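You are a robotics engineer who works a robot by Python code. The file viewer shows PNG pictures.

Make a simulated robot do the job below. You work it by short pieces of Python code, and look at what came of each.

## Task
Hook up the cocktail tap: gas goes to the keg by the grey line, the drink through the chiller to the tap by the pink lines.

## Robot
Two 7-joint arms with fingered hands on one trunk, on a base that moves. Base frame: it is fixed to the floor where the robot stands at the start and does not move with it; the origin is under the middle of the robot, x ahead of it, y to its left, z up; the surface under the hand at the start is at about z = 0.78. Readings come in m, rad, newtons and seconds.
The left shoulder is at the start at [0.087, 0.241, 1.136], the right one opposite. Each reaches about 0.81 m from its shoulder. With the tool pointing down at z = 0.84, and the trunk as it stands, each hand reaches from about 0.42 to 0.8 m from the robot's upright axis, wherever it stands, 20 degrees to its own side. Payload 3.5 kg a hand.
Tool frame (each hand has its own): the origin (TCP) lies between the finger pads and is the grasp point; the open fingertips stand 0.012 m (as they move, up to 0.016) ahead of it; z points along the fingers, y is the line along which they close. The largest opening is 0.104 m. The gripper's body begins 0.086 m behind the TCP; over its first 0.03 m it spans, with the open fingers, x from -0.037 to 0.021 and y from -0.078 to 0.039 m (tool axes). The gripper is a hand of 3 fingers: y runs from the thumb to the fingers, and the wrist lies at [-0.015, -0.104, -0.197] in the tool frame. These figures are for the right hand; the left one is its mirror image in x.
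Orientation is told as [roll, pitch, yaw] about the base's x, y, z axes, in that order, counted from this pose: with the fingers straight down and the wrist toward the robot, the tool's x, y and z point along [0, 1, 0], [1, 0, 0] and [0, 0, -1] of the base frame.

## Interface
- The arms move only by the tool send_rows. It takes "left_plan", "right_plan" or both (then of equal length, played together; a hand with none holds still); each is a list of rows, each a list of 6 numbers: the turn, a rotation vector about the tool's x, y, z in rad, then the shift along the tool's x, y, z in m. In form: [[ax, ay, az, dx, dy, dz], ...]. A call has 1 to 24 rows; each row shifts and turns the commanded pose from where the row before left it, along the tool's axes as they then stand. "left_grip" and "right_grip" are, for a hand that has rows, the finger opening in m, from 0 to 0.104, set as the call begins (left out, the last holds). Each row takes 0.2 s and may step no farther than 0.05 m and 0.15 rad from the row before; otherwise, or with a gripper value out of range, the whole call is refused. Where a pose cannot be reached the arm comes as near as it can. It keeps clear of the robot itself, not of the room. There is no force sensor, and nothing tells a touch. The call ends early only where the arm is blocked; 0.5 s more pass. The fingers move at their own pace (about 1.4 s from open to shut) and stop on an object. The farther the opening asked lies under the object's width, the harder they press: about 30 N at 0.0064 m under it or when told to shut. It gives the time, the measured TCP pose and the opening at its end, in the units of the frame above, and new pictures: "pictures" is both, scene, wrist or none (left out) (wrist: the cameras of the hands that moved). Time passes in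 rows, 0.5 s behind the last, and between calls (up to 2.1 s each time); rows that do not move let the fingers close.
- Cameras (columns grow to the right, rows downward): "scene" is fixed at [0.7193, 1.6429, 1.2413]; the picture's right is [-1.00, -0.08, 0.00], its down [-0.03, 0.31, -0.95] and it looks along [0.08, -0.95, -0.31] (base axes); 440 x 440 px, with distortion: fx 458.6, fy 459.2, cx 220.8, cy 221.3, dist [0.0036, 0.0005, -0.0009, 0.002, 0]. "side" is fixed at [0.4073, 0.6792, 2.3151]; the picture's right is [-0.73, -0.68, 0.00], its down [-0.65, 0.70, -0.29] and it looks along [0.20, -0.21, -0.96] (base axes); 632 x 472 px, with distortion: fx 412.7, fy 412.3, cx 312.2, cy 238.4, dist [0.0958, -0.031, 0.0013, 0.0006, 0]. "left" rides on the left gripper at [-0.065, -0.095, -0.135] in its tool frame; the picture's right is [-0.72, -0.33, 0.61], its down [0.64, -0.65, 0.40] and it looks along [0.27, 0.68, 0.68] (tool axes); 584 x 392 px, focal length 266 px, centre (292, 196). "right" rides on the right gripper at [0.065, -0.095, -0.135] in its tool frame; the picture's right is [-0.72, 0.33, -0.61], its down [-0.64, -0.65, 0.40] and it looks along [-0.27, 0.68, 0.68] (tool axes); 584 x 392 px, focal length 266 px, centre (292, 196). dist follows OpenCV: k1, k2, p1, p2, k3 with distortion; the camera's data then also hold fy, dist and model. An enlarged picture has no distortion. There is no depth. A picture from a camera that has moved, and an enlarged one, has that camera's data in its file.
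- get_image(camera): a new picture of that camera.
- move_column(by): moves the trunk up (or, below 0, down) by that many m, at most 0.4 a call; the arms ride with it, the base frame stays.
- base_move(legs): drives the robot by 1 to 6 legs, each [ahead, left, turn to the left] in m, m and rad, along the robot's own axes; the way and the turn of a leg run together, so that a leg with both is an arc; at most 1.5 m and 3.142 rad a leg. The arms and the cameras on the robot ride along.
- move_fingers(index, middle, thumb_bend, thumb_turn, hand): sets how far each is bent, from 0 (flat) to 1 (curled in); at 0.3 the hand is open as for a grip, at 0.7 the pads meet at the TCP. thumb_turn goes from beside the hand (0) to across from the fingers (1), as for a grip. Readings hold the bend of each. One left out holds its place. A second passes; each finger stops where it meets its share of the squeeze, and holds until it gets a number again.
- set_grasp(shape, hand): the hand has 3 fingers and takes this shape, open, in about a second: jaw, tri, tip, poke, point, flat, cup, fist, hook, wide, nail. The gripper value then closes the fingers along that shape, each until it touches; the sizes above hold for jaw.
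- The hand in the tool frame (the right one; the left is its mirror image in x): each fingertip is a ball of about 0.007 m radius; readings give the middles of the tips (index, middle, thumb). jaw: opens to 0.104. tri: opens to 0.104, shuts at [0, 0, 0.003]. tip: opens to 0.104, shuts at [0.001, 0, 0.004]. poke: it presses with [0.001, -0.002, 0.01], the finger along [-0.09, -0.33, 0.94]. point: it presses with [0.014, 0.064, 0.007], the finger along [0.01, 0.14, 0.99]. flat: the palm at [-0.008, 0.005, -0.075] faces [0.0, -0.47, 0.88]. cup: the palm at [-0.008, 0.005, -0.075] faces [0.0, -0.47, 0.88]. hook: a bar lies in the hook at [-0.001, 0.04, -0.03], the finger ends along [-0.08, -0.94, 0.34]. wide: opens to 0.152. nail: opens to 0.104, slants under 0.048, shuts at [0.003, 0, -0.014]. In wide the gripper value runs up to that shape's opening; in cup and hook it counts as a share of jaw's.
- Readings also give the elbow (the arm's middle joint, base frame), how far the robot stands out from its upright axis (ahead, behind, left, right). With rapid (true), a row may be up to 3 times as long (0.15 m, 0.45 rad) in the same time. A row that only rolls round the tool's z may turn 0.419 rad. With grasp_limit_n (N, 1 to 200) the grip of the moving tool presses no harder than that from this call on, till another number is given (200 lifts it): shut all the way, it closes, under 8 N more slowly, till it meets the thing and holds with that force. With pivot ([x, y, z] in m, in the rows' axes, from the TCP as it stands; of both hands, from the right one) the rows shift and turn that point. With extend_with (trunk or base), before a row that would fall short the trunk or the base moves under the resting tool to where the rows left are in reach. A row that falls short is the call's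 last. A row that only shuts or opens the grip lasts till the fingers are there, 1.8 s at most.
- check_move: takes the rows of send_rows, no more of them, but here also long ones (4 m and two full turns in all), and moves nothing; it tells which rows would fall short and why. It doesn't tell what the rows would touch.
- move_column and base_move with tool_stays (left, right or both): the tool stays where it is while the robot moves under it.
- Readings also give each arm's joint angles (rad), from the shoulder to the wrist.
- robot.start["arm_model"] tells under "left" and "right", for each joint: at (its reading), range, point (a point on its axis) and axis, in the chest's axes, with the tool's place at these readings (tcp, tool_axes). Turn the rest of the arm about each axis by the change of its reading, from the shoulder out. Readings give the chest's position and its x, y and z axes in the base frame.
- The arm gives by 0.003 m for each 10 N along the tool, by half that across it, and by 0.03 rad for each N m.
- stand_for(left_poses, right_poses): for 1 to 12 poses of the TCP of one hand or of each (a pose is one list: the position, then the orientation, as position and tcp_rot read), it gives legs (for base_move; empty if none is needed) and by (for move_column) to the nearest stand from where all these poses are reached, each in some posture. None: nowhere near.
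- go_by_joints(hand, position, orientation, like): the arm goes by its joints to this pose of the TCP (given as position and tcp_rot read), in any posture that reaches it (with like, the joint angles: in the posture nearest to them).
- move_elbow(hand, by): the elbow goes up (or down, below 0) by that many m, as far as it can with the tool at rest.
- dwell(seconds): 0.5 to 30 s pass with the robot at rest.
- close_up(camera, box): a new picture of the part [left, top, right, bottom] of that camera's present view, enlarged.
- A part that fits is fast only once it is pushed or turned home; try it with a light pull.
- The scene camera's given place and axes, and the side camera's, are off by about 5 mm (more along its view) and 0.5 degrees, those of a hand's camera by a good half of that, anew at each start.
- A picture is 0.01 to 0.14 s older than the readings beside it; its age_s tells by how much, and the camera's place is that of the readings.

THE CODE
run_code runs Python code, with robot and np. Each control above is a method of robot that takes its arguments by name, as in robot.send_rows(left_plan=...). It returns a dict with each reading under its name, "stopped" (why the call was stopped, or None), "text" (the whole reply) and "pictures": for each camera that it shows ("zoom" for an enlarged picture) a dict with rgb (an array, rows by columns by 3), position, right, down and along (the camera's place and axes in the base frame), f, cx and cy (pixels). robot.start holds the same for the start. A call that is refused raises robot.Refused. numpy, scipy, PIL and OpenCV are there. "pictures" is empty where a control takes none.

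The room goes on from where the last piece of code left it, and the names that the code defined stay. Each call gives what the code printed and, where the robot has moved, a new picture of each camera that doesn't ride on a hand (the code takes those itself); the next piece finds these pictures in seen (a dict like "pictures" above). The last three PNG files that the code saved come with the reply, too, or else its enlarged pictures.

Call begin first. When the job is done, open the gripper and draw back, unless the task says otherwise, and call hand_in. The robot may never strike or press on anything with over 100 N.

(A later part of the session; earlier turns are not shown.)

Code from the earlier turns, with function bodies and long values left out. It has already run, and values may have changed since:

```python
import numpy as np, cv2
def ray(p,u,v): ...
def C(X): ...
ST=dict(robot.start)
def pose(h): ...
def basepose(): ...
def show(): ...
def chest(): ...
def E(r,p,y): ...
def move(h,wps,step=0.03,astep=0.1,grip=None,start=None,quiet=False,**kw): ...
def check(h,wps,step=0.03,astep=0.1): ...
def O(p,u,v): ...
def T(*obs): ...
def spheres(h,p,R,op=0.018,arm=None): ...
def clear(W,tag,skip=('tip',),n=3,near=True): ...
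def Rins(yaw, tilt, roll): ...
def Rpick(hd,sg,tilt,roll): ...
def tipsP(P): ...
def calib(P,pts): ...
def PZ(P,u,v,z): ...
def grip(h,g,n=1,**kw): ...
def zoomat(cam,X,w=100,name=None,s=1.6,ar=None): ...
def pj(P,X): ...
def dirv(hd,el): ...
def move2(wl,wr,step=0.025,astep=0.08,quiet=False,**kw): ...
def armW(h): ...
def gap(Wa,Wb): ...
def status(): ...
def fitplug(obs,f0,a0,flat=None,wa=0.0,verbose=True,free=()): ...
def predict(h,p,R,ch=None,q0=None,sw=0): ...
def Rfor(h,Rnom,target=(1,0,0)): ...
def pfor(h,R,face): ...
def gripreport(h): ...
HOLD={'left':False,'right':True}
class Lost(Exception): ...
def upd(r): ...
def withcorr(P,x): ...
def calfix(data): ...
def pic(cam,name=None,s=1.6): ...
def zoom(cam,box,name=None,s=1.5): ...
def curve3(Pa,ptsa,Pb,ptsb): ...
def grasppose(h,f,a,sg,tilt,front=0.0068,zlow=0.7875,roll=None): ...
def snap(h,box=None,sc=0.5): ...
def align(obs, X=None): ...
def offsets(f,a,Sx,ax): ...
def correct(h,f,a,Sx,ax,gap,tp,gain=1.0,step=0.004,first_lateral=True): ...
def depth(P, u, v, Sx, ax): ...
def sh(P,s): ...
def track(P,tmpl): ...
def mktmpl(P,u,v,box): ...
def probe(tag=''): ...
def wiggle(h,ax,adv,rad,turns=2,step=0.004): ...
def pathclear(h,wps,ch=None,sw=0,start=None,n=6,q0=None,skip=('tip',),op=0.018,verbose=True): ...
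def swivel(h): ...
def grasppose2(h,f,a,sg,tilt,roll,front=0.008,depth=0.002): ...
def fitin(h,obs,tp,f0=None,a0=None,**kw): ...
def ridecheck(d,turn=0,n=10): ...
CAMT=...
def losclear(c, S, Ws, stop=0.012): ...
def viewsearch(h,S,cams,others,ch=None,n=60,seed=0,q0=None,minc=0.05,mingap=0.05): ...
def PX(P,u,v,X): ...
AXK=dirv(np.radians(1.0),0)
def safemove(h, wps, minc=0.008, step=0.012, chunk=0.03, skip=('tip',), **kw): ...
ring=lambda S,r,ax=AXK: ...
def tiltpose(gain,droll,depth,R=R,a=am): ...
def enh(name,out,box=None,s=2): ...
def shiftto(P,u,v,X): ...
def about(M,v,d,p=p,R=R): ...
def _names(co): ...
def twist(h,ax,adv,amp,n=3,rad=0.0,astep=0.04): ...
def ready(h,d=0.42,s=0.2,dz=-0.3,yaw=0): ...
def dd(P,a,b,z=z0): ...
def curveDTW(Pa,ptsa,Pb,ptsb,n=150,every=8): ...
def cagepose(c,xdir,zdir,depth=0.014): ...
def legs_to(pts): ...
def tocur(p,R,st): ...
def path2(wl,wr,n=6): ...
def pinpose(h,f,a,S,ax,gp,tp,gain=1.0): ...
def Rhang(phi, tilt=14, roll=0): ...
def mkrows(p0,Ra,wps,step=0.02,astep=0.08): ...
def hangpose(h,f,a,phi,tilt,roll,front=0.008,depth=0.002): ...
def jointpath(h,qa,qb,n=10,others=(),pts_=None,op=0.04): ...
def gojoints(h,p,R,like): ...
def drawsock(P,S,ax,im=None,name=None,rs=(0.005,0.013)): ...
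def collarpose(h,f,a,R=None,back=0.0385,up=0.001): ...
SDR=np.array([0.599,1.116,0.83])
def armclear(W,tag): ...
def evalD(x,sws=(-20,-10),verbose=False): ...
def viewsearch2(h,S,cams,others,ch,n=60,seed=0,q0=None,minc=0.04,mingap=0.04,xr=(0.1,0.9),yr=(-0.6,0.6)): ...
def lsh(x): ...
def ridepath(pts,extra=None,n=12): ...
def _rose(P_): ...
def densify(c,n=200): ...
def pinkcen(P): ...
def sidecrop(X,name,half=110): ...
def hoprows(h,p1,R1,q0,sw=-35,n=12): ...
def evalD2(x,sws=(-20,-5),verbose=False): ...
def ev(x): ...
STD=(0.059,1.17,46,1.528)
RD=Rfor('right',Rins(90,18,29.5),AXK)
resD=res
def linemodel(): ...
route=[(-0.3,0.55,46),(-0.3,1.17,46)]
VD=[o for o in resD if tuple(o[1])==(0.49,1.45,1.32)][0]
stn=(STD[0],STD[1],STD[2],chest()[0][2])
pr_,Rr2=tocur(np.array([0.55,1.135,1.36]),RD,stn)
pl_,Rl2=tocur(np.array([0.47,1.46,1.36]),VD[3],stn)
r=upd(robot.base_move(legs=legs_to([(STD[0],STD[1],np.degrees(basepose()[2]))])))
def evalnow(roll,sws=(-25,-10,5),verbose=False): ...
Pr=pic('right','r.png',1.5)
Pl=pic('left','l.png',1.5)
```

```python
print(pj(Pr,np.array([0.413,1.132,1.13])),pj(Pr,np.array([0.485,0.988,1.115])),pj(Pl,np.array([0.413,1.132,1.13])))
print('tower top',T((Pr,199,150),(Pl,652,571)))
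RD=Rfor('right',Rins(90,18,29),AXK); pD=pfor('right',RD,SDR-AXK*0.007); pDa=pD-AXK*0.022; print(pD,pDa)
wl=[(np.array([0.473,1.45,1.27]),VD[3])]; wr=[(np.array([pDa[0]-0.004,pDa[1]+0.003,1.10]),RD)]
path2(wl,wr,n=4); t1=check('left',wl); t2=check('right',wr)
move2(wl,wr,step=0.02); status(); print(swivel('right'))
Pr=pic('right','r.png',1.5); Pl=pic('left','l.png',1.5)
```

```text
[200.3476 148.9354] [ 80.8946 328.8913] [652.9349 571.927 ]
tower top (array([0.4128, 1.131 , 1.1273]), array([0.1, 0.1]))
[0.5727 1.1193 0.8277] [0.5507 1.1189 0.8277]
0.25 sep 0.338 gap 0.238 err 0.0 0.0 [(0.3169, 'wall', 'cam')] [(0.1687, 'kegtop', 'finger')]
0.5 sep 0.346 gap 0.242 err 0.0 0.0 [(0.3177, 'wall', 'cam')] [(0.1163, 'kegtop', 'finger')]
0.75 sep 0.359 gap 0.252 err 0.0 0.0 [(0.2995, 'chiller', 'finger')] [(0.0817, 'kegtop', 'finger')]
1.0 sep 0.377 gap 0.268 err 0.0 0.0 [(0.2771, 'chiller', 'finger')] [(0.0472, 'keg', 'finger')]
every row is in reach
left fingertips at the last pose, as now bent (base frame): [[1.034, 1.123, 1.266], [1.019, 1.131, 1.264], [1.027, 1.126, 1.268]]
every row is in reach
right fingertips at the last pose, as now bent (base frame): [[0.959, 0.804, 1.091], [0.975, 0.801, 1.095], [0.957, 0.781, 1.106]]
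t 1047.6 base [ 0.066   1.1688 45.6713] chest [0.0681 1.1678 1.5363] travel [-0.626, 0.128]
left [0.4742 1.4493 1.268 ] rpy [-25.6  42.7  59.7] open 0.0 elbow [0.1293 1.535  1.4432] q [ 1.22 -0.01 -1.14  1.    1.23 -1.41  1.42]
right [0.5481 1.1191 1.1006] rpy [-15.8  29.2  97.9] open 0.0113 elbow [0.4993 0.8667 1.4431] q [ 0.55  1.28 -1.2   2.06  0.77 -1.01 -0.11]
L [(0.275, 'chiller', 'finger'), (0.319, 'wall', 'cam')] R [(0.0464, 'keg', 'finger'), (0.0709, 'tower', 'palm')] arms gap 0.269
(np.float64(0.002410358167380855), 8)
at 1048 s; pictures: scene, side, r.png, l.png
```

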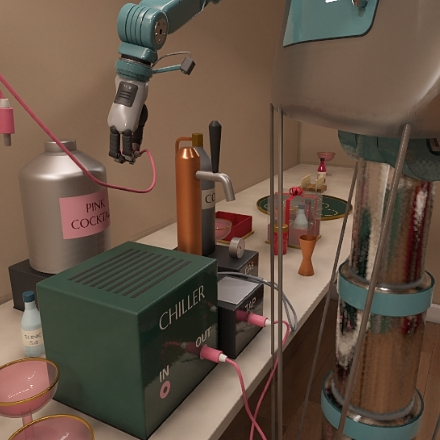

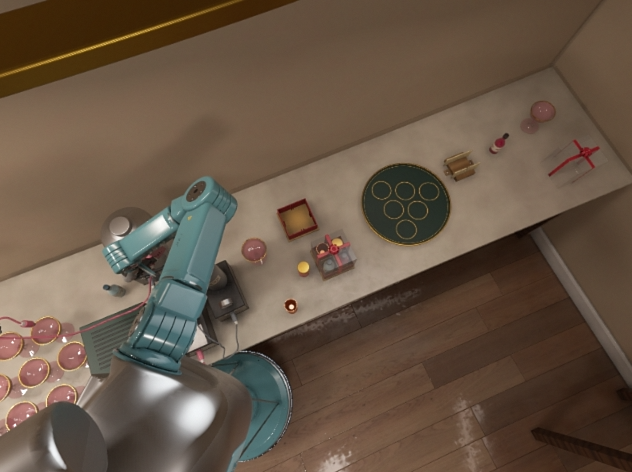

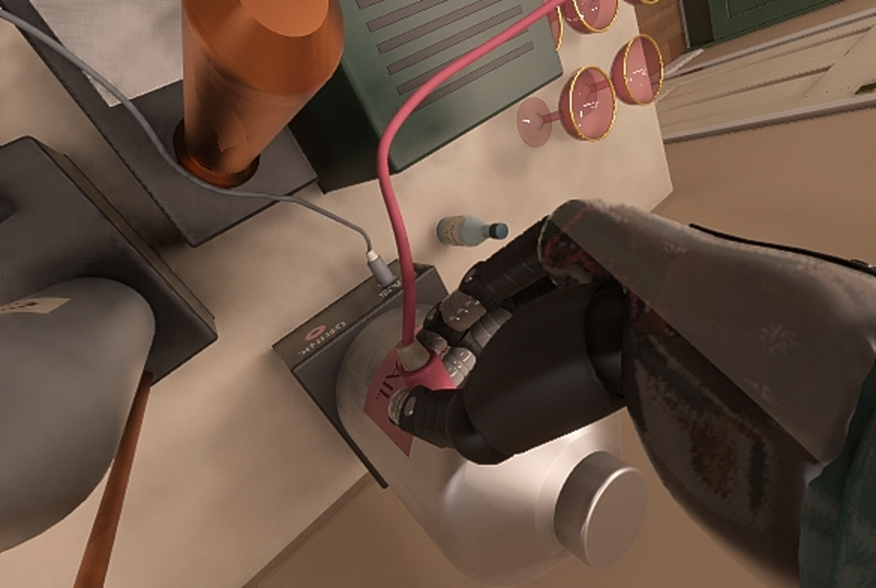

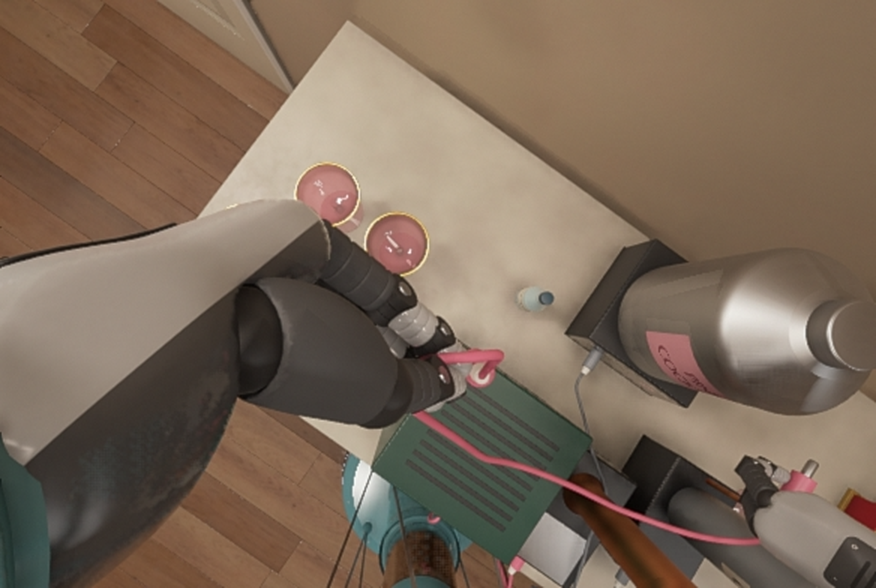

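```python
VD2=[o for o in resD if tuple(o[1])==(0.49,1.38,1.26)][0]
DA=zoomat('right',SDR+[0,0,0.008],80,None,1.5)
wl=[(VD2[2]+[0.0,0.0,0.09],VD2[3])]; t1=check('left',wl+[(VD2[2]+[0,-0.01,0.015],VD2[3])]); move('left',wl,step=0.02)
safemove('right',[(np.array([pDa[0],pDa[1],0.98]),RD)],minc=0.012,step=0.015,chunk=0.04)
move('left',[(VD2[2]+[0,-0.01,0.015],VD2[3])],step=0.02)
DB=zoomat('right',SDR+[0,0,0.008],100,'db.png',1.5); Pr=pic('right','r.png',1.5); Pl=pic('left','l.png',1.5)
```

```text
every row is in reach
left fingertips at the last pose, as now bent (base frame): [[1.003, 1.057, 1.096], [0.989, 1.068, 1.095], [0.995, 1.061, 1.099]]
left at [0.4716 1.389  1.1746] err mm [ 2.4 -1.3 -1.1] rot err 0.4 open 0.0 q [ 1.22 -0.11 -1.54  1.01  1.22 -1.17  1.52]
[0.5475 1.1214 1.071 ] [(0.0436, 'keg', 'finger'), (0.0629, 'tower', 'palm')] sw 8 open 0.0109
[0.551  1.1192 1.0396] [(0.0406, 'keg', 'finger'), (0.0607, 'tower', 'palm')] sw 10 open 0.0115
[0.5496 1.1197 1.0108] [(0.0412, 'tower', 'cam'), (0.042, 'keg', 'finger')] sw 12 open 0.0117
[0.5512 1.1182 0.9791] [(0.0304, 'tower', 'cam'), (0.0404, 'keg', 'finger')] sw 10 open 0.0117
left at [0.4744 1.3762 1.0985] err mm [-0.4  1.5 -0. ] rot err 0.14 open 0.0 q [ 1.07 -0.23 -1.57  0.74  1.16 -1.02  1.39]
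at 1058 s; pictures: scene, side, db.png, r.png, l.png
```

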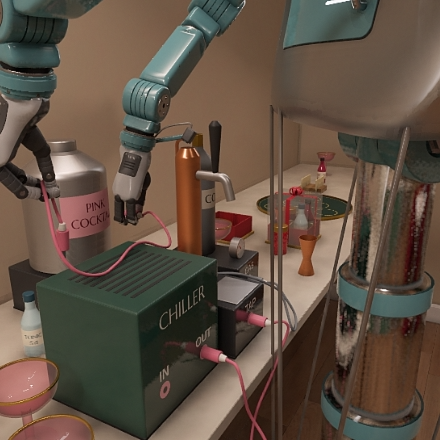

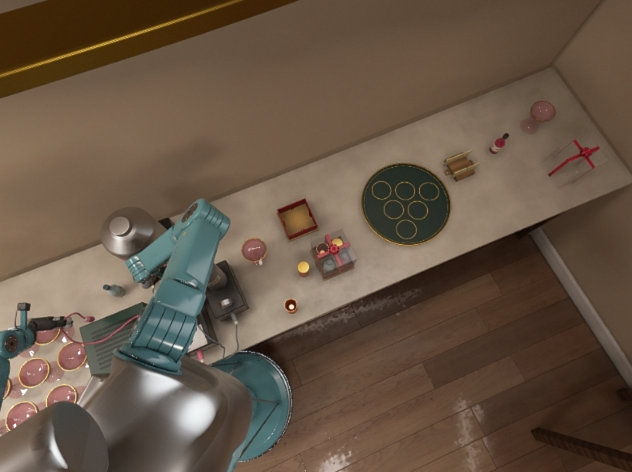

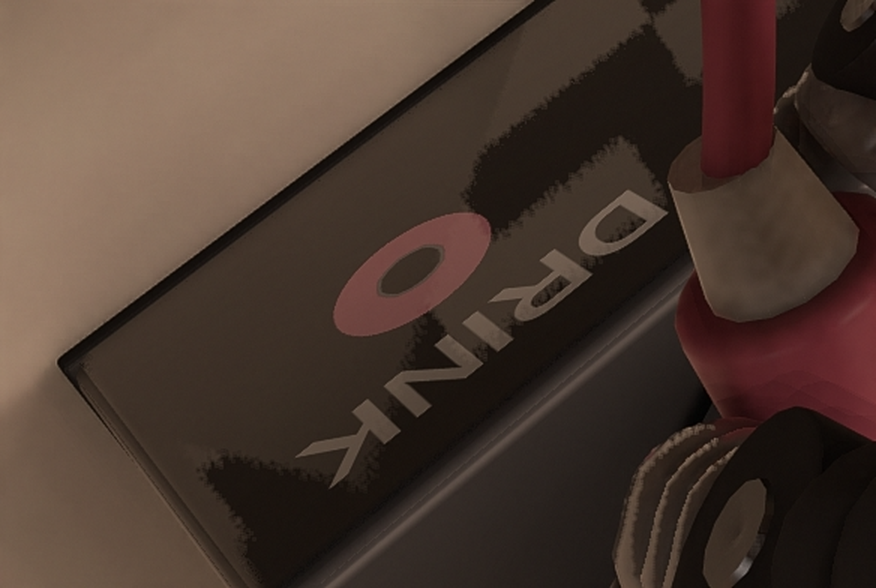

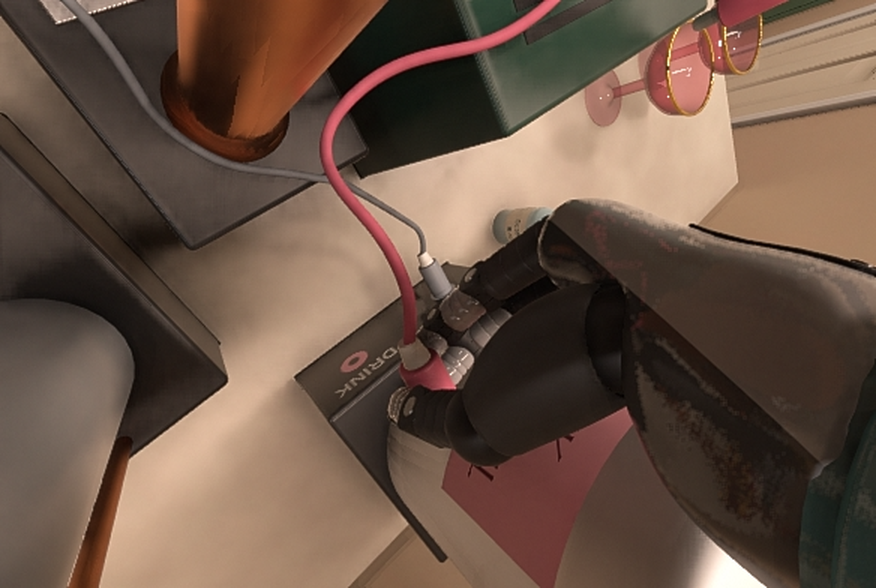

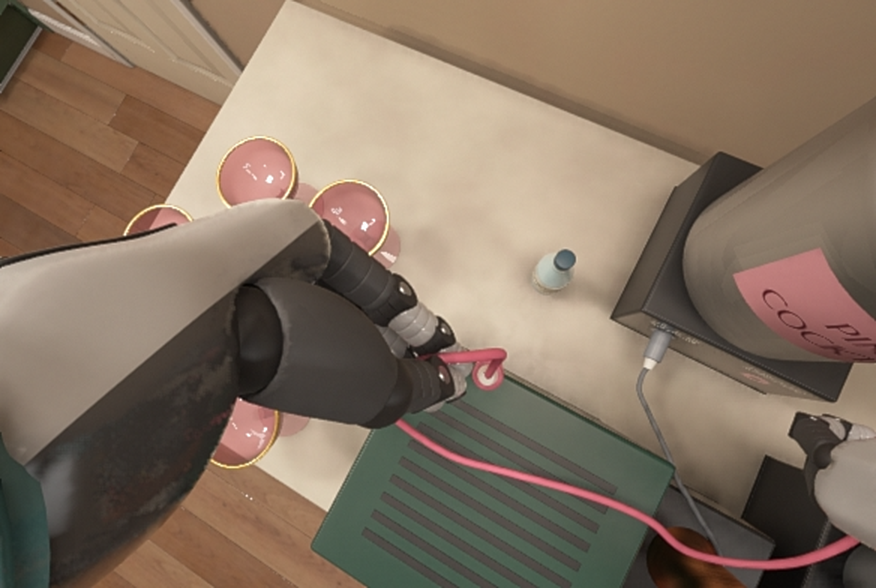

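```python
print('hole',PZ(DB,411,272,0.83),PX(DB,411,272,0.599))
Xd=PZ(DB,411,272,0.83)[0]
def onface(P,u,v,S,ax):
    o,d=ray(*O(P,u,v)); o,d=C(o),C(d); return o+d*((S-o)@ax)/(d@ax)
S_=PZ(DB,411,272,0.83)
FEAT={k:onface(DB,u,v,S_,AXK)-S_ for k,(u,v) in dict(Kb=(297,457),Kt=(333,487),corner=(58,360),Db=(630,190),Dt=(668,212)).items()}; print(FEAT)
safemove('right',[(np.array([pDa[0],pDa[1],0.89]),RD)],minc=0.012,step=0.012,chunk=0.03)
DC1=zoomat('right',SDR+[0,0,0.008],130,'db.png',1.5); Pl=zoomat('left',SDR+[-0.02,0,0.02],130,'l.png',1.5); Pr=pic('right','r.png',1.5)
```

```text
hole [0.5982 1.1156 0.83  ] [0.599  1.1158 0.8283]
{'Kb': array([ 0.0005, -0.0268,  0.0204]), 'Kt': array([ 0.0005, -0.0261,  0.0323]), 'corner': array([ 0.0007, -0.0419, -0.051 ]), 'Db': array([-0.0005,  0.0262,  0.022 ]), 'Dt': array([-0.0005,  0.0261,  0.0332])}
[0.5493 1.1196 0.9488] [(0.0278, 'tower', 'cam'), (0.0375, 'chiller', 'finger')] sw 12 open 0.0118
[0.5523 1.1177 0.9214] [(0.0244, 'tower', 'wrist'), (0.0326, 'co2', 'cam')] sw 12 open 0.0118
[0.5506 1.1188 0.8896] [(0.0226, 'tower', 'wrist'), (0.0324, 'chiller', 'finger')] sw 12 open 0.0126
at 1061 s; pictures: scene, side, db.png, l.png, r.png
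```

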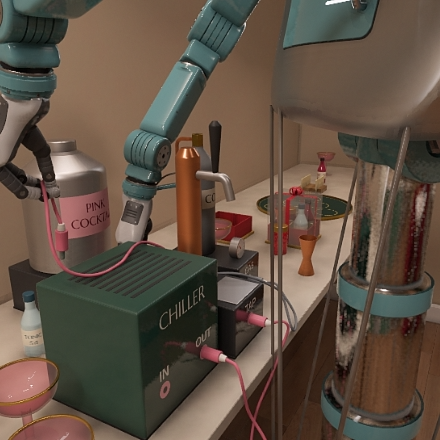

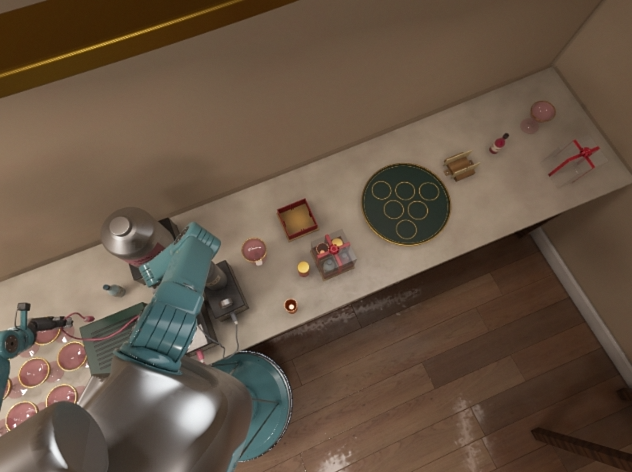

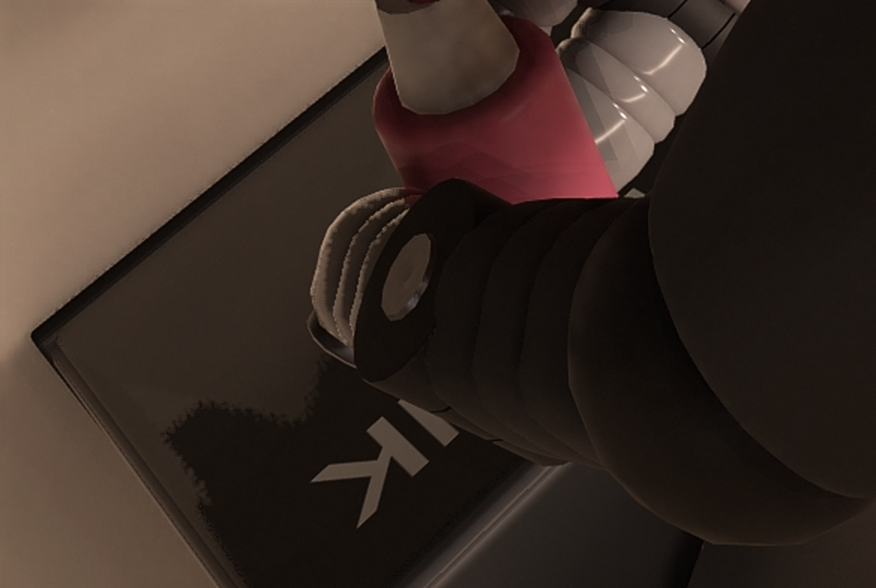

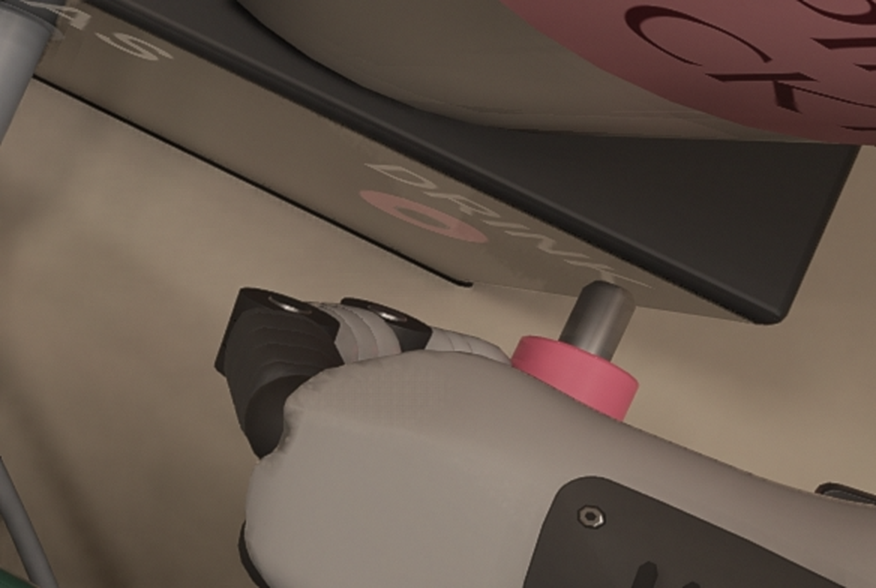

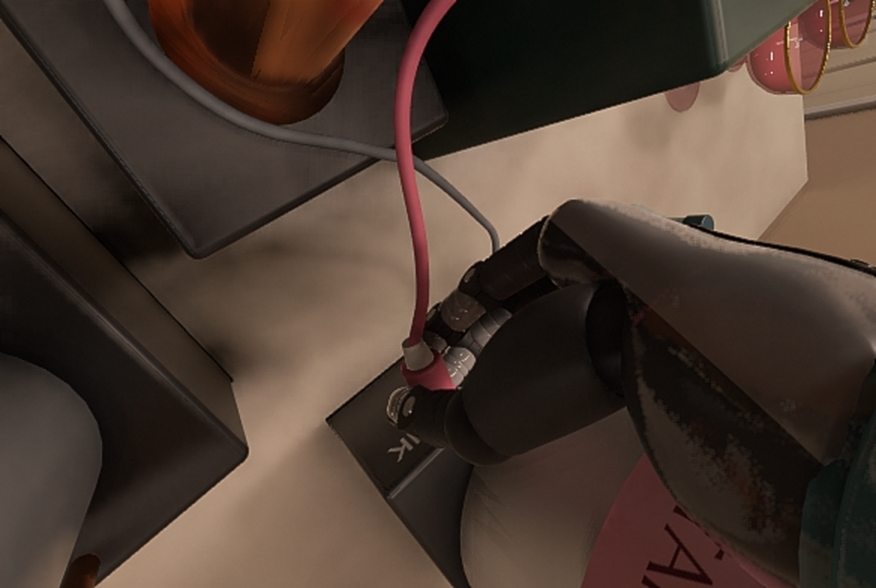

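```python
for k,(u,v),(u2,v2) in (('Kb',(297,457),(311,481)),('Kt',(333,487),(358,528)),('corner',(58,360),(31,334))):
    X_,res_=T((DB,u,v),(DC1,u2,v2)); print(k,X_,res_,'hole from it',X_-FEAT[k],onface(DC1,u2,v2,S_,AXK)-FEAT[k])
pl_,Rl_=pose('left'); wl=[(pl_+[0.008,-0.03,-0.005],Rl_)]; check('left',wl); move('left',wl,step=0.01)
safemove('right',[(np.array([pDa[0],pDa[1],pDa[2]+0.001]),RD)],minc=0.012,step=0.008,chunk=0.022)
Za=zoom('right',[225,200,405,330],'za.png',1.5); Zw=zoom('right',[235,262,415,392],'zw.png',1.5); Zc=zoomat('left',SDR+[-0.015,0,0.003],98,'zc.png',1.5)
```

```text
Kb [0.6005 1.0891 0.847 ] [0.1 0.1] hole from it [0.6    1.1159 0.8265] [0.5982 1.1158 0.8289]
Kt [0.6    1.0895 0.8598] [0.1 0.1] hole from it [0.5996 1.1156 0.8275] [0.5982 1.1154 0.8292]
corner [0.6012 1.0737 0.7735] [0.1 0.1] hole from it [0.6005 1.1156 0.8245] [0.5982 1.1157 0.8286]
every row is in reach
left fingertips at the last pose, as now bent (base frame): [[1.0, 1.024, 1.09], [0.986, 1.035, 1.089], [0.992, 1.028, 1.092]]
left at [0.4819 1.3477 1.0922] err mm [ 0.4 -1.1  1.4] rot err 0.11 open 0.0 q [ 1.05 -0.31 -1.57  0.66  1.13 -1.01  1.41]
[0.5509 1.1174 0.8692] [(0.0228, 'tower', 'wrist'), (0.0321, 'kegbase', 'finger')] sw 12 open 0.0129
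[0.5499 1.1208 0.8487] [(0.0199, 'tower', 'wrist'), (0.0304, 'chiller', 'finger')] sw 12 open 0.0142
[0.5518 1.1183 0.8303] [(0.0206, 'tower', 'wrist'), (0.0247, 'co2', 'fore')] sw 14 open 0.0104
at 1066 s; pictures: scene, side, za.png, zw.png, zc.png
```

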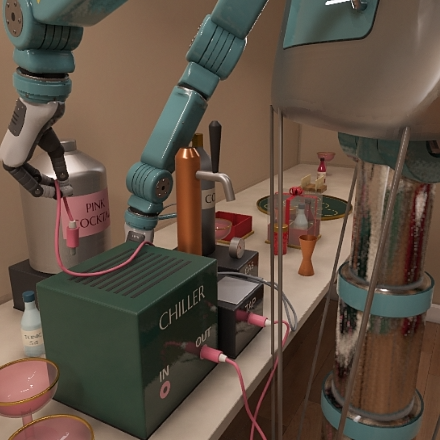

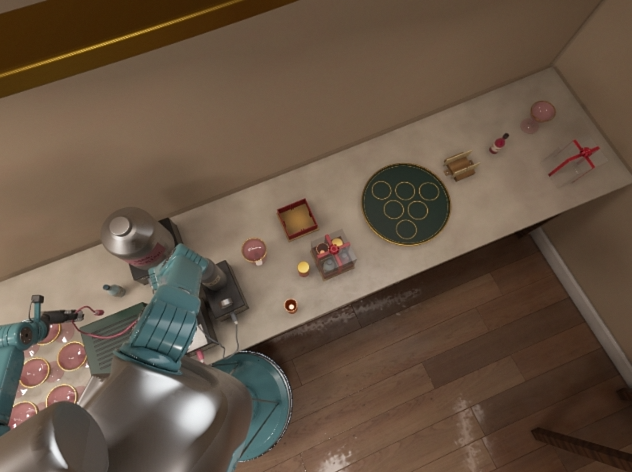

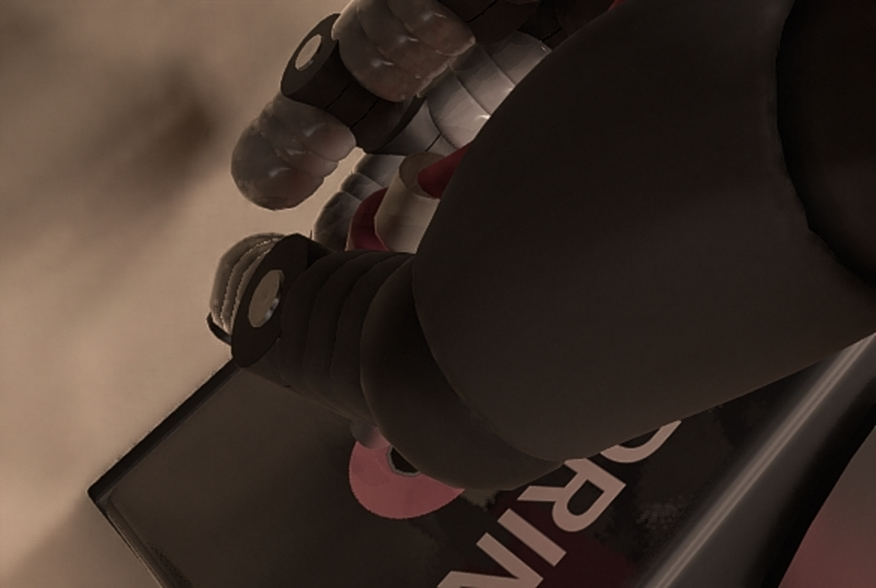

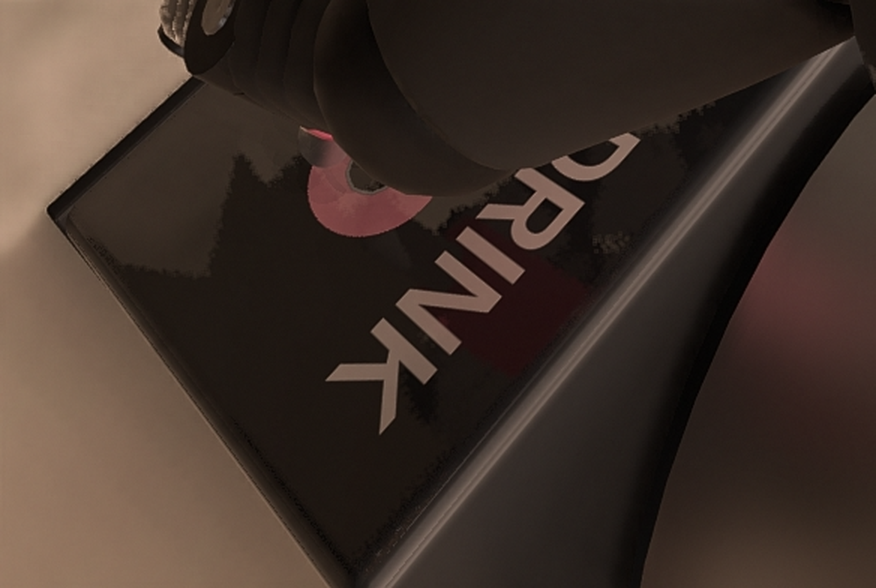

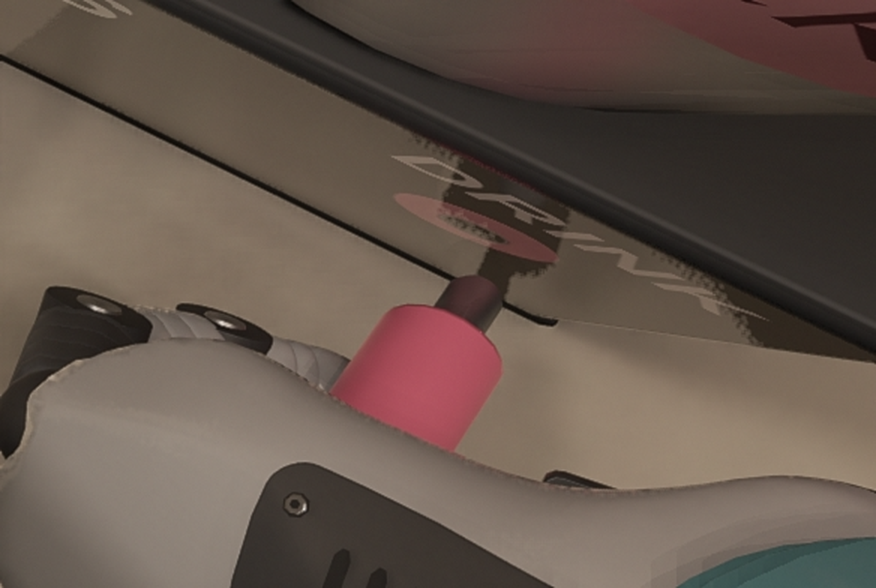

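```python
print(ST['right_fingertips']); HOLD['right']=False
S1_=onface(Zw,325,380,S_,AXK)-FEAT['Kb']; S2_=onface(Zw,380,434,S_,AXK)-FEAT['Kt']; print('hole by own camera',S1_,S2_,onface(Zw,47,211,S_,AXK)-FEAT['corner'],'by left',PZ(Zc,476,228,0.83))
p0_,R0_=pose('right')
safemove('right',[(np.array([p0_[0]-0.001,p0_[1],0.90]),R0_),(np.array([p0_[0]-0.002,p0_[1],1.0]),R0_)],minc=0.012,step=0.012,chunk=0.035)
Pr=pic('right','r.png',1.5); Pl=pic('left','l.png',1.5)
```

```text
[[0.0061, 0.0094, 0.0026], [-0.011, 0.0068, 0.0021], [-0.001, -0.0098, 0.001]]
hole by own camera [0.5982 1.1155 0.8308] [0.5982 1.1153 0.831 ] [0.5982 1.1153 0.8314] by left [0.5973 1.1135 0.83  ]
[0.552  1.1189 0.8641] [(0.0219, 'tower', 'wrist'), (0.0308, 'kegbase', 'finger')] sw 12 open 0.0
[0.5494 1.1165 0.9002] [(0.0213, 'tower', 'wrist'), (0.0333, 'co2', 'cam')] sw 10 open 0.0
[0.5503 1.1184 0.9333] [(0.0234, 'tower', 'wrist'), (0.0336, 'chiller', 'finger')] sw 10 open 0.0
[0.5495 1.1162 0.9671] [(0.0315, 'tower', 'cam'), (0.0424, 'keg', 'finger')] sw 12 open 0.0
[0.5493 1.1189 1.0003] [(0.0344, 'tower', 'cam'), (0.0422, 'keg', 'finger')] sw 10 open 0.0
at 1072 s; pictures: scene, side, r.png, l.png
```

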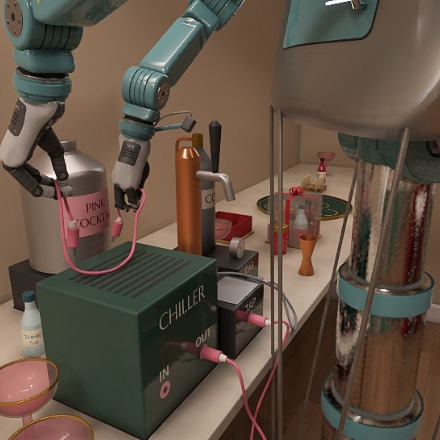

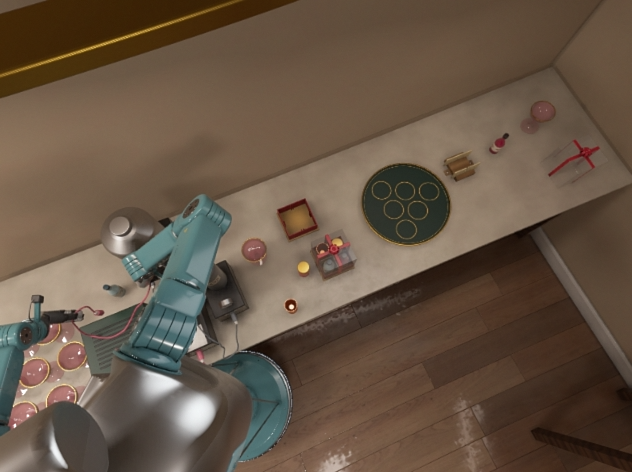

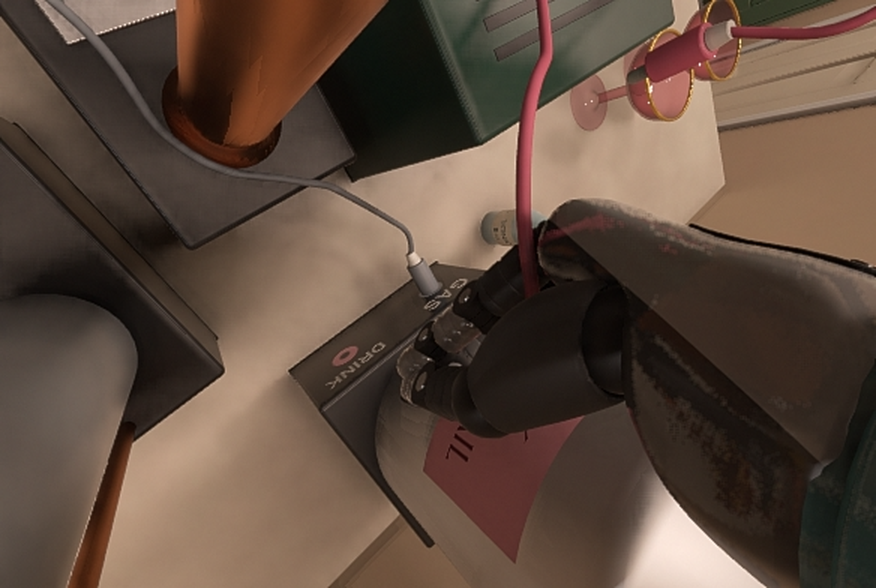

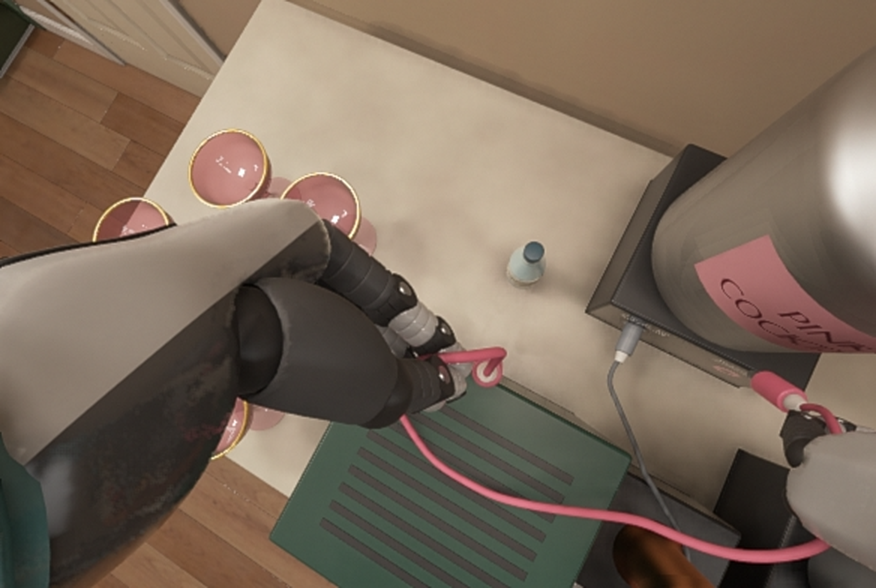

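```python
p0_,R0_=pose('right'); pl_,Rl_=pose('left')
wl=[(np.array([0.475,1.39,1.18]),Rl_),(np.array([0.47,1.46,1.40]),VD[3])]; wr=[(np.array([0.547,1.122,1.12]),R0_),(np.array([0.54,1.15,1.41]),R0_)]
path2(wl,wr,n=3); t1=check('left',wl); t2=check('right',wr)
if 'every row' in t1 and 'every row' in t2:
    move2(wl,wr,step=0.02); status()
route=[(-0.36,1.12,20)]
ex=np.r_[linemodel(),[list(pose('right')[0]-[0,0,0.12])+[0.03]]]; ridepath(route,extra=ex)
```

```text
0.33 sep 0.264 gap 0.159 err 0.0 0.0 [(0.1275, 'chiller', 'finger')] [(0.0428, 'keg', 'finger')]
0.67 sep 0.274 gap 0.17 err 0.0 0.0 [(0.1568, 'chiller', 'finger')] [(0.0434, 'keg', 'finger')]
1.0 sep 0.284 gap 0.182 err 0.0 0.0 [(0.186, 'chiller', 'finger')] [(0.0561, 'keg', 'finger')]
0.33 sep 0.293 gap 0.194 err 0.0 0.0 [(0.2587, 'chiller', 'finger')] [(0.1106, 'kegtop', 'finger')]
0.67 sep 0.305 gap 0.21 err 0.0 0.0 [(0.32, 'wall', 'finger')] [(0.1897, 'kegtop', 'finger')]
1.0 sep 0.318 gap 0.227 err 0.0 0.0 [(0.3223, 'wall', 'cam')] [(0.2401, 'wall', 'elbow')]
every row is in reach
left fingertips at the last pose, as now bent (base frame): [[1.036, 1.133, 1.398], [1.02, 1.141, 1.397], [1.028, 1.136, 1.4]]
every row is in reach
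right fingertips at the last pose, as now bent (base frame): [[0.961, 0.827, 1.403], [0.976, 0.823, 1.409], [0.965, 0.82, 1.409]]
t 1079.4 base [ 0.0659  1.1689 45.6713] chest [0.0683 1.1685 1.5351] travel [-0.626, 0.128]
left [0.4706 1.4617 1.4007] rpy [-25.6  43.   59.5] open 0.0 elbow [0.1321 1.5531 1.5406] q [ 1.56  0.02 -1.28  0.97  1.58 -1.5   1.47]
right [0.5402 1.1488 1.4096] rpy [-16.4  28.8  97.6] open 0.0 elbow [0.5297 0.8952 1.5124] q [ 1.18  1.28 -0.75  2.28  1.53 -1.83 -0.14]
L [(0.322, 'wall', 'cam'), (0.3986, 'handle2', 'thumb')] R [(0.2402, 'wall', 'elbow'), (0.2692, 'handle2', 'finger')] arms gap 0.229
[-0.36  1.12 20.  ] {'left': (0.2904, 'handle2', 'finger'), 'right': (0.2147, 'handle2', 'tip'), 'extra': (0.081, 'handle2', 'line')}
at 1080 s; pictures: scene, side
```

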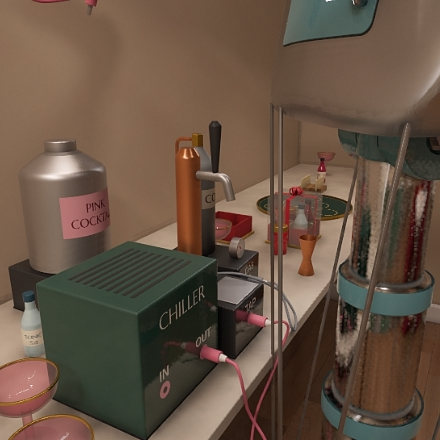

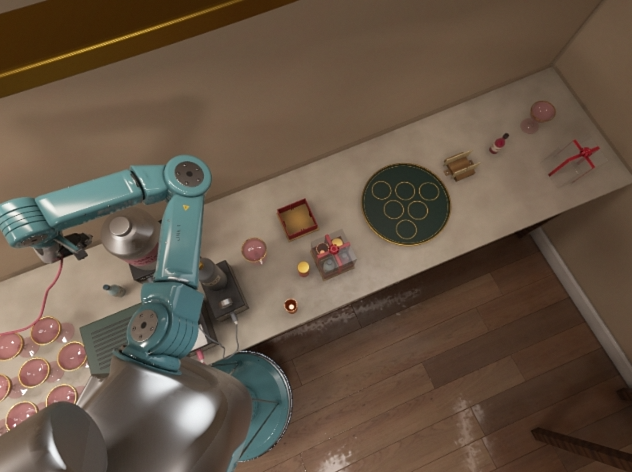

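```python
r=upd(robot.base_move(legs=legs_to([(-0.36,1.15,20)]))); print(r['stopped']); show(); status()
def inview(h,p,R,X):
    c0,rr,dd,aa=CAMT[h]; v=R.T@(X-p)-c0; return np.array([292+266*(v@rr)/(v@aa),196+266*(v@dd)/(v@aa)])
def handlos(h,p,R,X,op=0.0):
    W,tag=spheres(h,p,R,op=op); W=W[~np.isin(tag,['cam','wrist','flange'])]; c=p+R@CAMT[h][0]; u=(X-c)/np.linalg.norm(X-c); t=np.clip((W[:,:3]-c)@u,0,1)
    return (np.linalg.norm(W[:,:3]-(c+t[:,None]*u),axis=1)-W[:,3]).min()
pL=np.array([0.13,1.33,1.58]); Xp=pL-[0,0,0.51]
for hd in (-20,10,40,70,100,130):
  for tilt in (-15,0,15,30):
    for roll in (0,20,40):
      R_=Rpick(hd,-1,tilt,roll); Xq=Xp+np.r_[(R_[:,0]*0.022)[:2],0]; uv=inview('left',pL,R_,Xq); g=handlos('left',pL,R_,Xq)
      Xa=pL-[0,0,0.12]-np.r_[(R_[:,0]*0.035)[:2],0]; sep=np.linalg.norm(inview('left',pL,R_,Xa)-uv)
      if uv[1]<360 and 20<uv[0]<560 and g>0.008 and sep>35:
        q,err,W,tag=predict('left',pL,R_,None,[1.7,0.3,-1.0,1.5,0.9,-1.6,1.5],-25)
        if err<0.002: print(hd,tilt,roll,uv.round(),round(g,3),round(sep),q.round(2))
```

```text
None
t 1086.0 base [-0.3594  1.1449 20.1174] chest [-0.3558  1.1422  1.5348] travel [-0.63, 0.124]
left [0.1359 1.2307 1.4017] rpy [-25.4  43.1  33.8] open 0.0 elbow [-0.1268  1.4595  1.5399] q [ 1.56  0.03 -1.28  0.97  1.58 -1.5   1.47]
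right [0.0619 0.9211 1.41  ] rpy [-16.3  28.8  72. ] open 0.0 elbow [-0.0626  0.694   1.5144] q [ 1.18  1.28 -0.75  2.28  1.53 -1.83 -0.14]
L [(0.295, 'handle2', 'finger'), (0.3405, 'handle', 'finger')] R [(0.3856, 'handle2', 'finger'), (0.4165, 'handle', 'finger')] arms gap 0.227
-20 30 20 [477. 168.] 0.063 68 [ 1.82  0.11 -1.01  0.95  1.69 -1.71 -1.56]
-20 30 40 [397. 124.] 0.057 43 [ 1.8   0.04 -0.96  1.12  1.35 -1.83 -1.54]
10 15 0 [506. 285.] 0.064 93 [ 1.83  0.13 -1.03  0.85  1.79 -1.59 -0.97]
10 15 20 [431. 214.] 0.059 37 [ 1.95 -0.1  -1.09  0.57  1.57 -1.77 -1.09]
10 30 20 [477. 168.] 0.063 68 [ 1.8   0.09 -0.97  1.12  1.4  -1.68 -0.97]
10 30 40 [397. 124.] 0.057 43 [ 1.82 -0.11 -0.95  0.96  1.1  -1.91 -1.12]
40 0 0 [443. 323.] 0.06 75 [ 1.83  0.12 -1.03  0.85  1.66 -1.58 -0.39]
40 15 0 [506. 285.] 0.064 93 [ 1.77  0.19 -0.99  1.18  1.43 -1.53 -0.3 ]
40 15 20 [431. 214.] 0.059 37 [ 1.91 -0.13 -0.97  0.65  1.25 -1.8  -0.57]
40 30 20 [477. 168.] 0.063 68 [ 1.8  -0.03 -0.95  1.08  1.09 -1.8  -0.5 ]
40 30 40 [397. 124.] 0.057 43 [ 2.03 -0.32 -1.31  0.46  1.29 -1.82 -0.83]
70 -15 0 [385. 355.] 0.049 74 [ 1.78  0.22 -1.02  1.06  1.56 -1.5   0.28]
70 0 0 [443. 323.] 0.06 75 [ 1.78  0.17 -0.99  1.16  1.32 -1.59  0.27]
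70 15 0 [506. 285.] 0.064 93 [ 1.76  0.1  -0.96  1.27  1.06 -1.71  0.23]
70 15 20 [431. 214.] 0.059 37 [ 2.   -0.2  -1.2   0.52  1.3  -1.77 -0.12]
70 30 20 [477. 168.] 0.063 68 [ 1.85 -0.21 -0.94  0.8   0.83 -1.91 -0.17]
100 -15 0 [385. 355.] 0.049 74 [ 1.74  0.23 -0.98  1.32  1.19 -1.63  0.92]
100 -15 20 [343. 278.] 0.019 36 [ 1.88 -0.01 -1.01  0.69  1.35 -1.79  0.67]
100 0 0 [443. 323.] 0.06 75 [ 1.77  0.08 -0.96  1.22  0.99 -1.81  0.78]
100 15 0 [506. 285.] 0.064 93 [ 1.78 -0.07 -0.95  1.12  0.76 -1.94  0.6 ]
130 -15 0 [385. 355.] 0.049 74 [ 1.73  0.09 -0.95  1.34  0.88 -1.92  1.39]
130 -15 20 [343. 278.] 0.019 36 [ 1.84  0.03 -0.98  0.92  1.18 -1.9   1.29]
at 1086 s; pictures: scene, side
```

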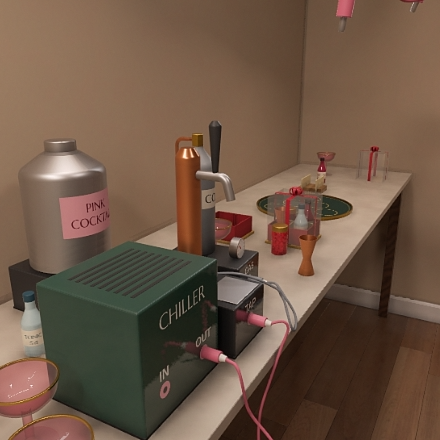

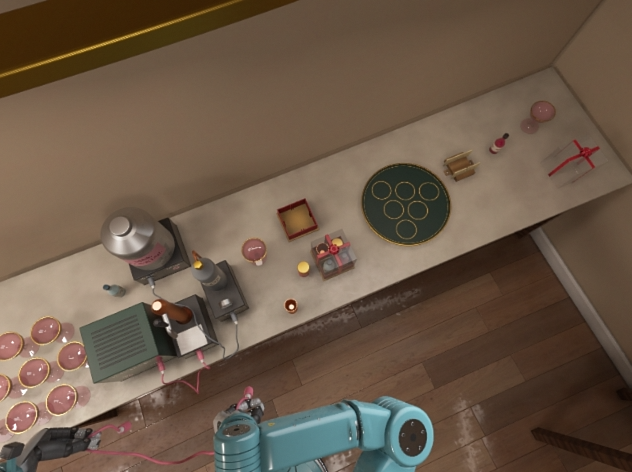

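```python
RL4=Rpick(100,-1,0,0)
wl=[(np.array([0.13,1.33,1.50]),RL4),(pL,RL4)]; wr=[(np.array([0.10,1.10,1.25]),E(0,0,70)),(np.array([0.115,1.255,1.17]),E(0,0,70))]
path2(wl,wr,n=3); t1=check('left',wl); t2=check('right',wr)
if 'every row' in t1 and 'every row' in t2:
    move2(wl,wr,step=0.02); status()
Pr=pic('right','r.png',1.5); Pl=pic('left','l.png',1.5)
```

```text
0.33 sep 0.3 gap 0.203 err 0.0 0.0 [(0.3338, 'handle2', 'finger')] [(0.3237, 'handle2', 'finger')]
0.67 sep 0.308 gap 0.207 err 0.0 0.0 [(0.3749, 'handle2', 'finger')] [(0.2701, 'handle2', 'finger')]
1.0 sep 0.341 gap 0.238 err 0.0 0.0 [(0.4163, 'handle2', 'finger')] [(0.2297, 'handle2', 'finger')]
0.33 sep 0.353 gap 0.244 err 0.0 0.0 [(0.4371, 'handle2', 'finger')] [(0.2211, 'handle2', 'finger')]
0.67 sep 0.379 gap 0.232 err 0.0 0.0 [(0.4585, 'handle2', 'finger')] [(0.2159, 'handle', 'finger')]
1.0 sep 0.417 gap 0.229 err 0.0 0.0 [(0.4804, 'handle2', 'finger')] [(0.2243, 'handle', 'finger')]
every row is in reach
left fingertips at the last pose, as now bent (base frame): [[0.668, 1.154, 1.576], [0.667, 1.171, 1.577], [0.665, 1.162, 1.578]]
every row is in reach
right fingertips at the last pose, as now bent (base frame): [[0.619, 1.103, 1.165], [0.63, 1.089, 1.166], [0.619, 1.092, 1.166]]
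t 1093.3 base [-0.3594  1.1449 20.1174] chest [-0.3575  1.1441  1.5288] travel [-0.623, 0.131]
left [0.128  1.3327 1.5787] rpy [-0.1 -0.1 10.1] open 0.0 elbow [-0.1707  1.4947  1.6546] q [ 1.98  0.17 -1.33  1.22  1.34 -1.59  0.87]
right [0.1166 1.2551 1.1698] rpy [ 0.   0.1 70.1] open 0.0 elbow [-0.0097  0.8965  1.3517] q [ 0.84  0.45 -1.05  1.58  0.9  -1.05  0.04]
L [(0.4811, 'handle2', 'finger'), (0.5358, 'tower', 'finger')] R [(0.2232, 'handle', 'finger'), (0.2432, 'handle2', 'finger')] arms gap 0.227
at 1094 s; pictures: scene, side, r.png, l.png
```

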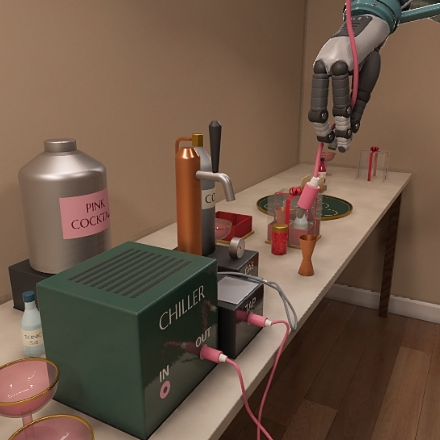

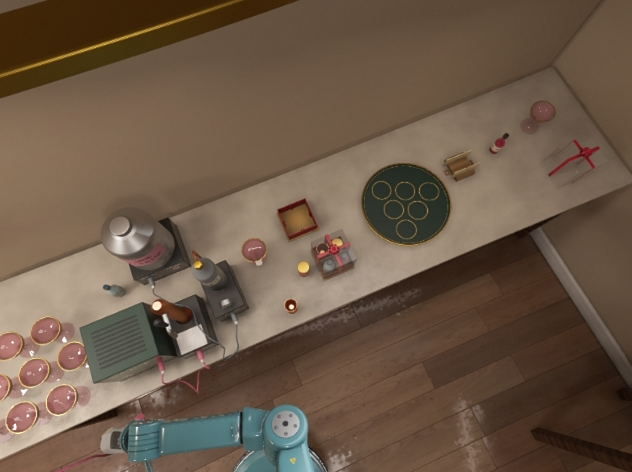

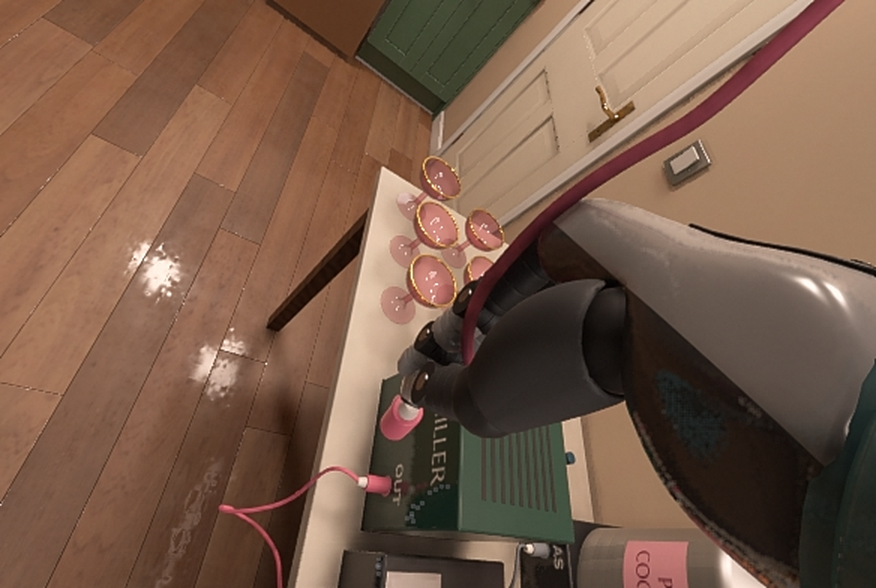

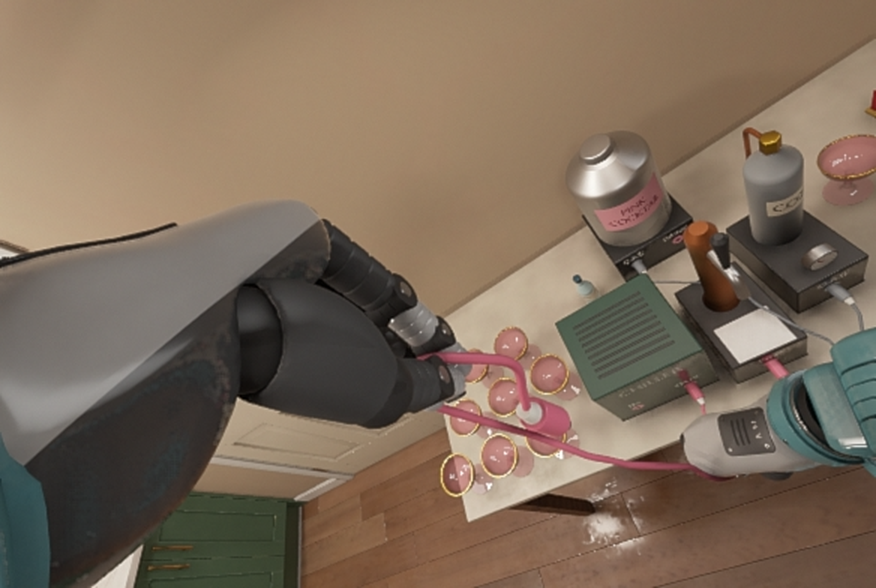

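```python
grip('right',0.085); p0_,R0_=pose('right')
move('right',[(p0_+[0.015,-0.04,0.03],R0_),(p0_+[0.0,-0.2,0.05],R0_)],step=0.015); status()
Pr=pic('right','r.png',1.5); Pl=pic('left','l.png',1.5)
```

```text
right open 0.083 tips [[0.0065, 0.0495, 0.0043], [-0.0108, 0.0495, 0.0037], [0.0011, -0.0501, 0.0034]] bend [0.38, 0.38, 0.39, 0.99]
right at [0.1138 1.0569 1.2201] err mm [ 2.9 -2.  -0.4] rot err 0.0 open 0.0831 q [ 0.66  1.09 -0.84  1.98  1.28 -0.97 -0.18]
L [(0.4811, 'handle2', 'finger'), (0.5357, 'tower', 'finger')] R [(0.2134, 'handle2', 'finger'), (0.2158, 'handle', 'finger')] arms gap 0.347
at 1101 s; pictures: scene, side, r.png, l.png
```

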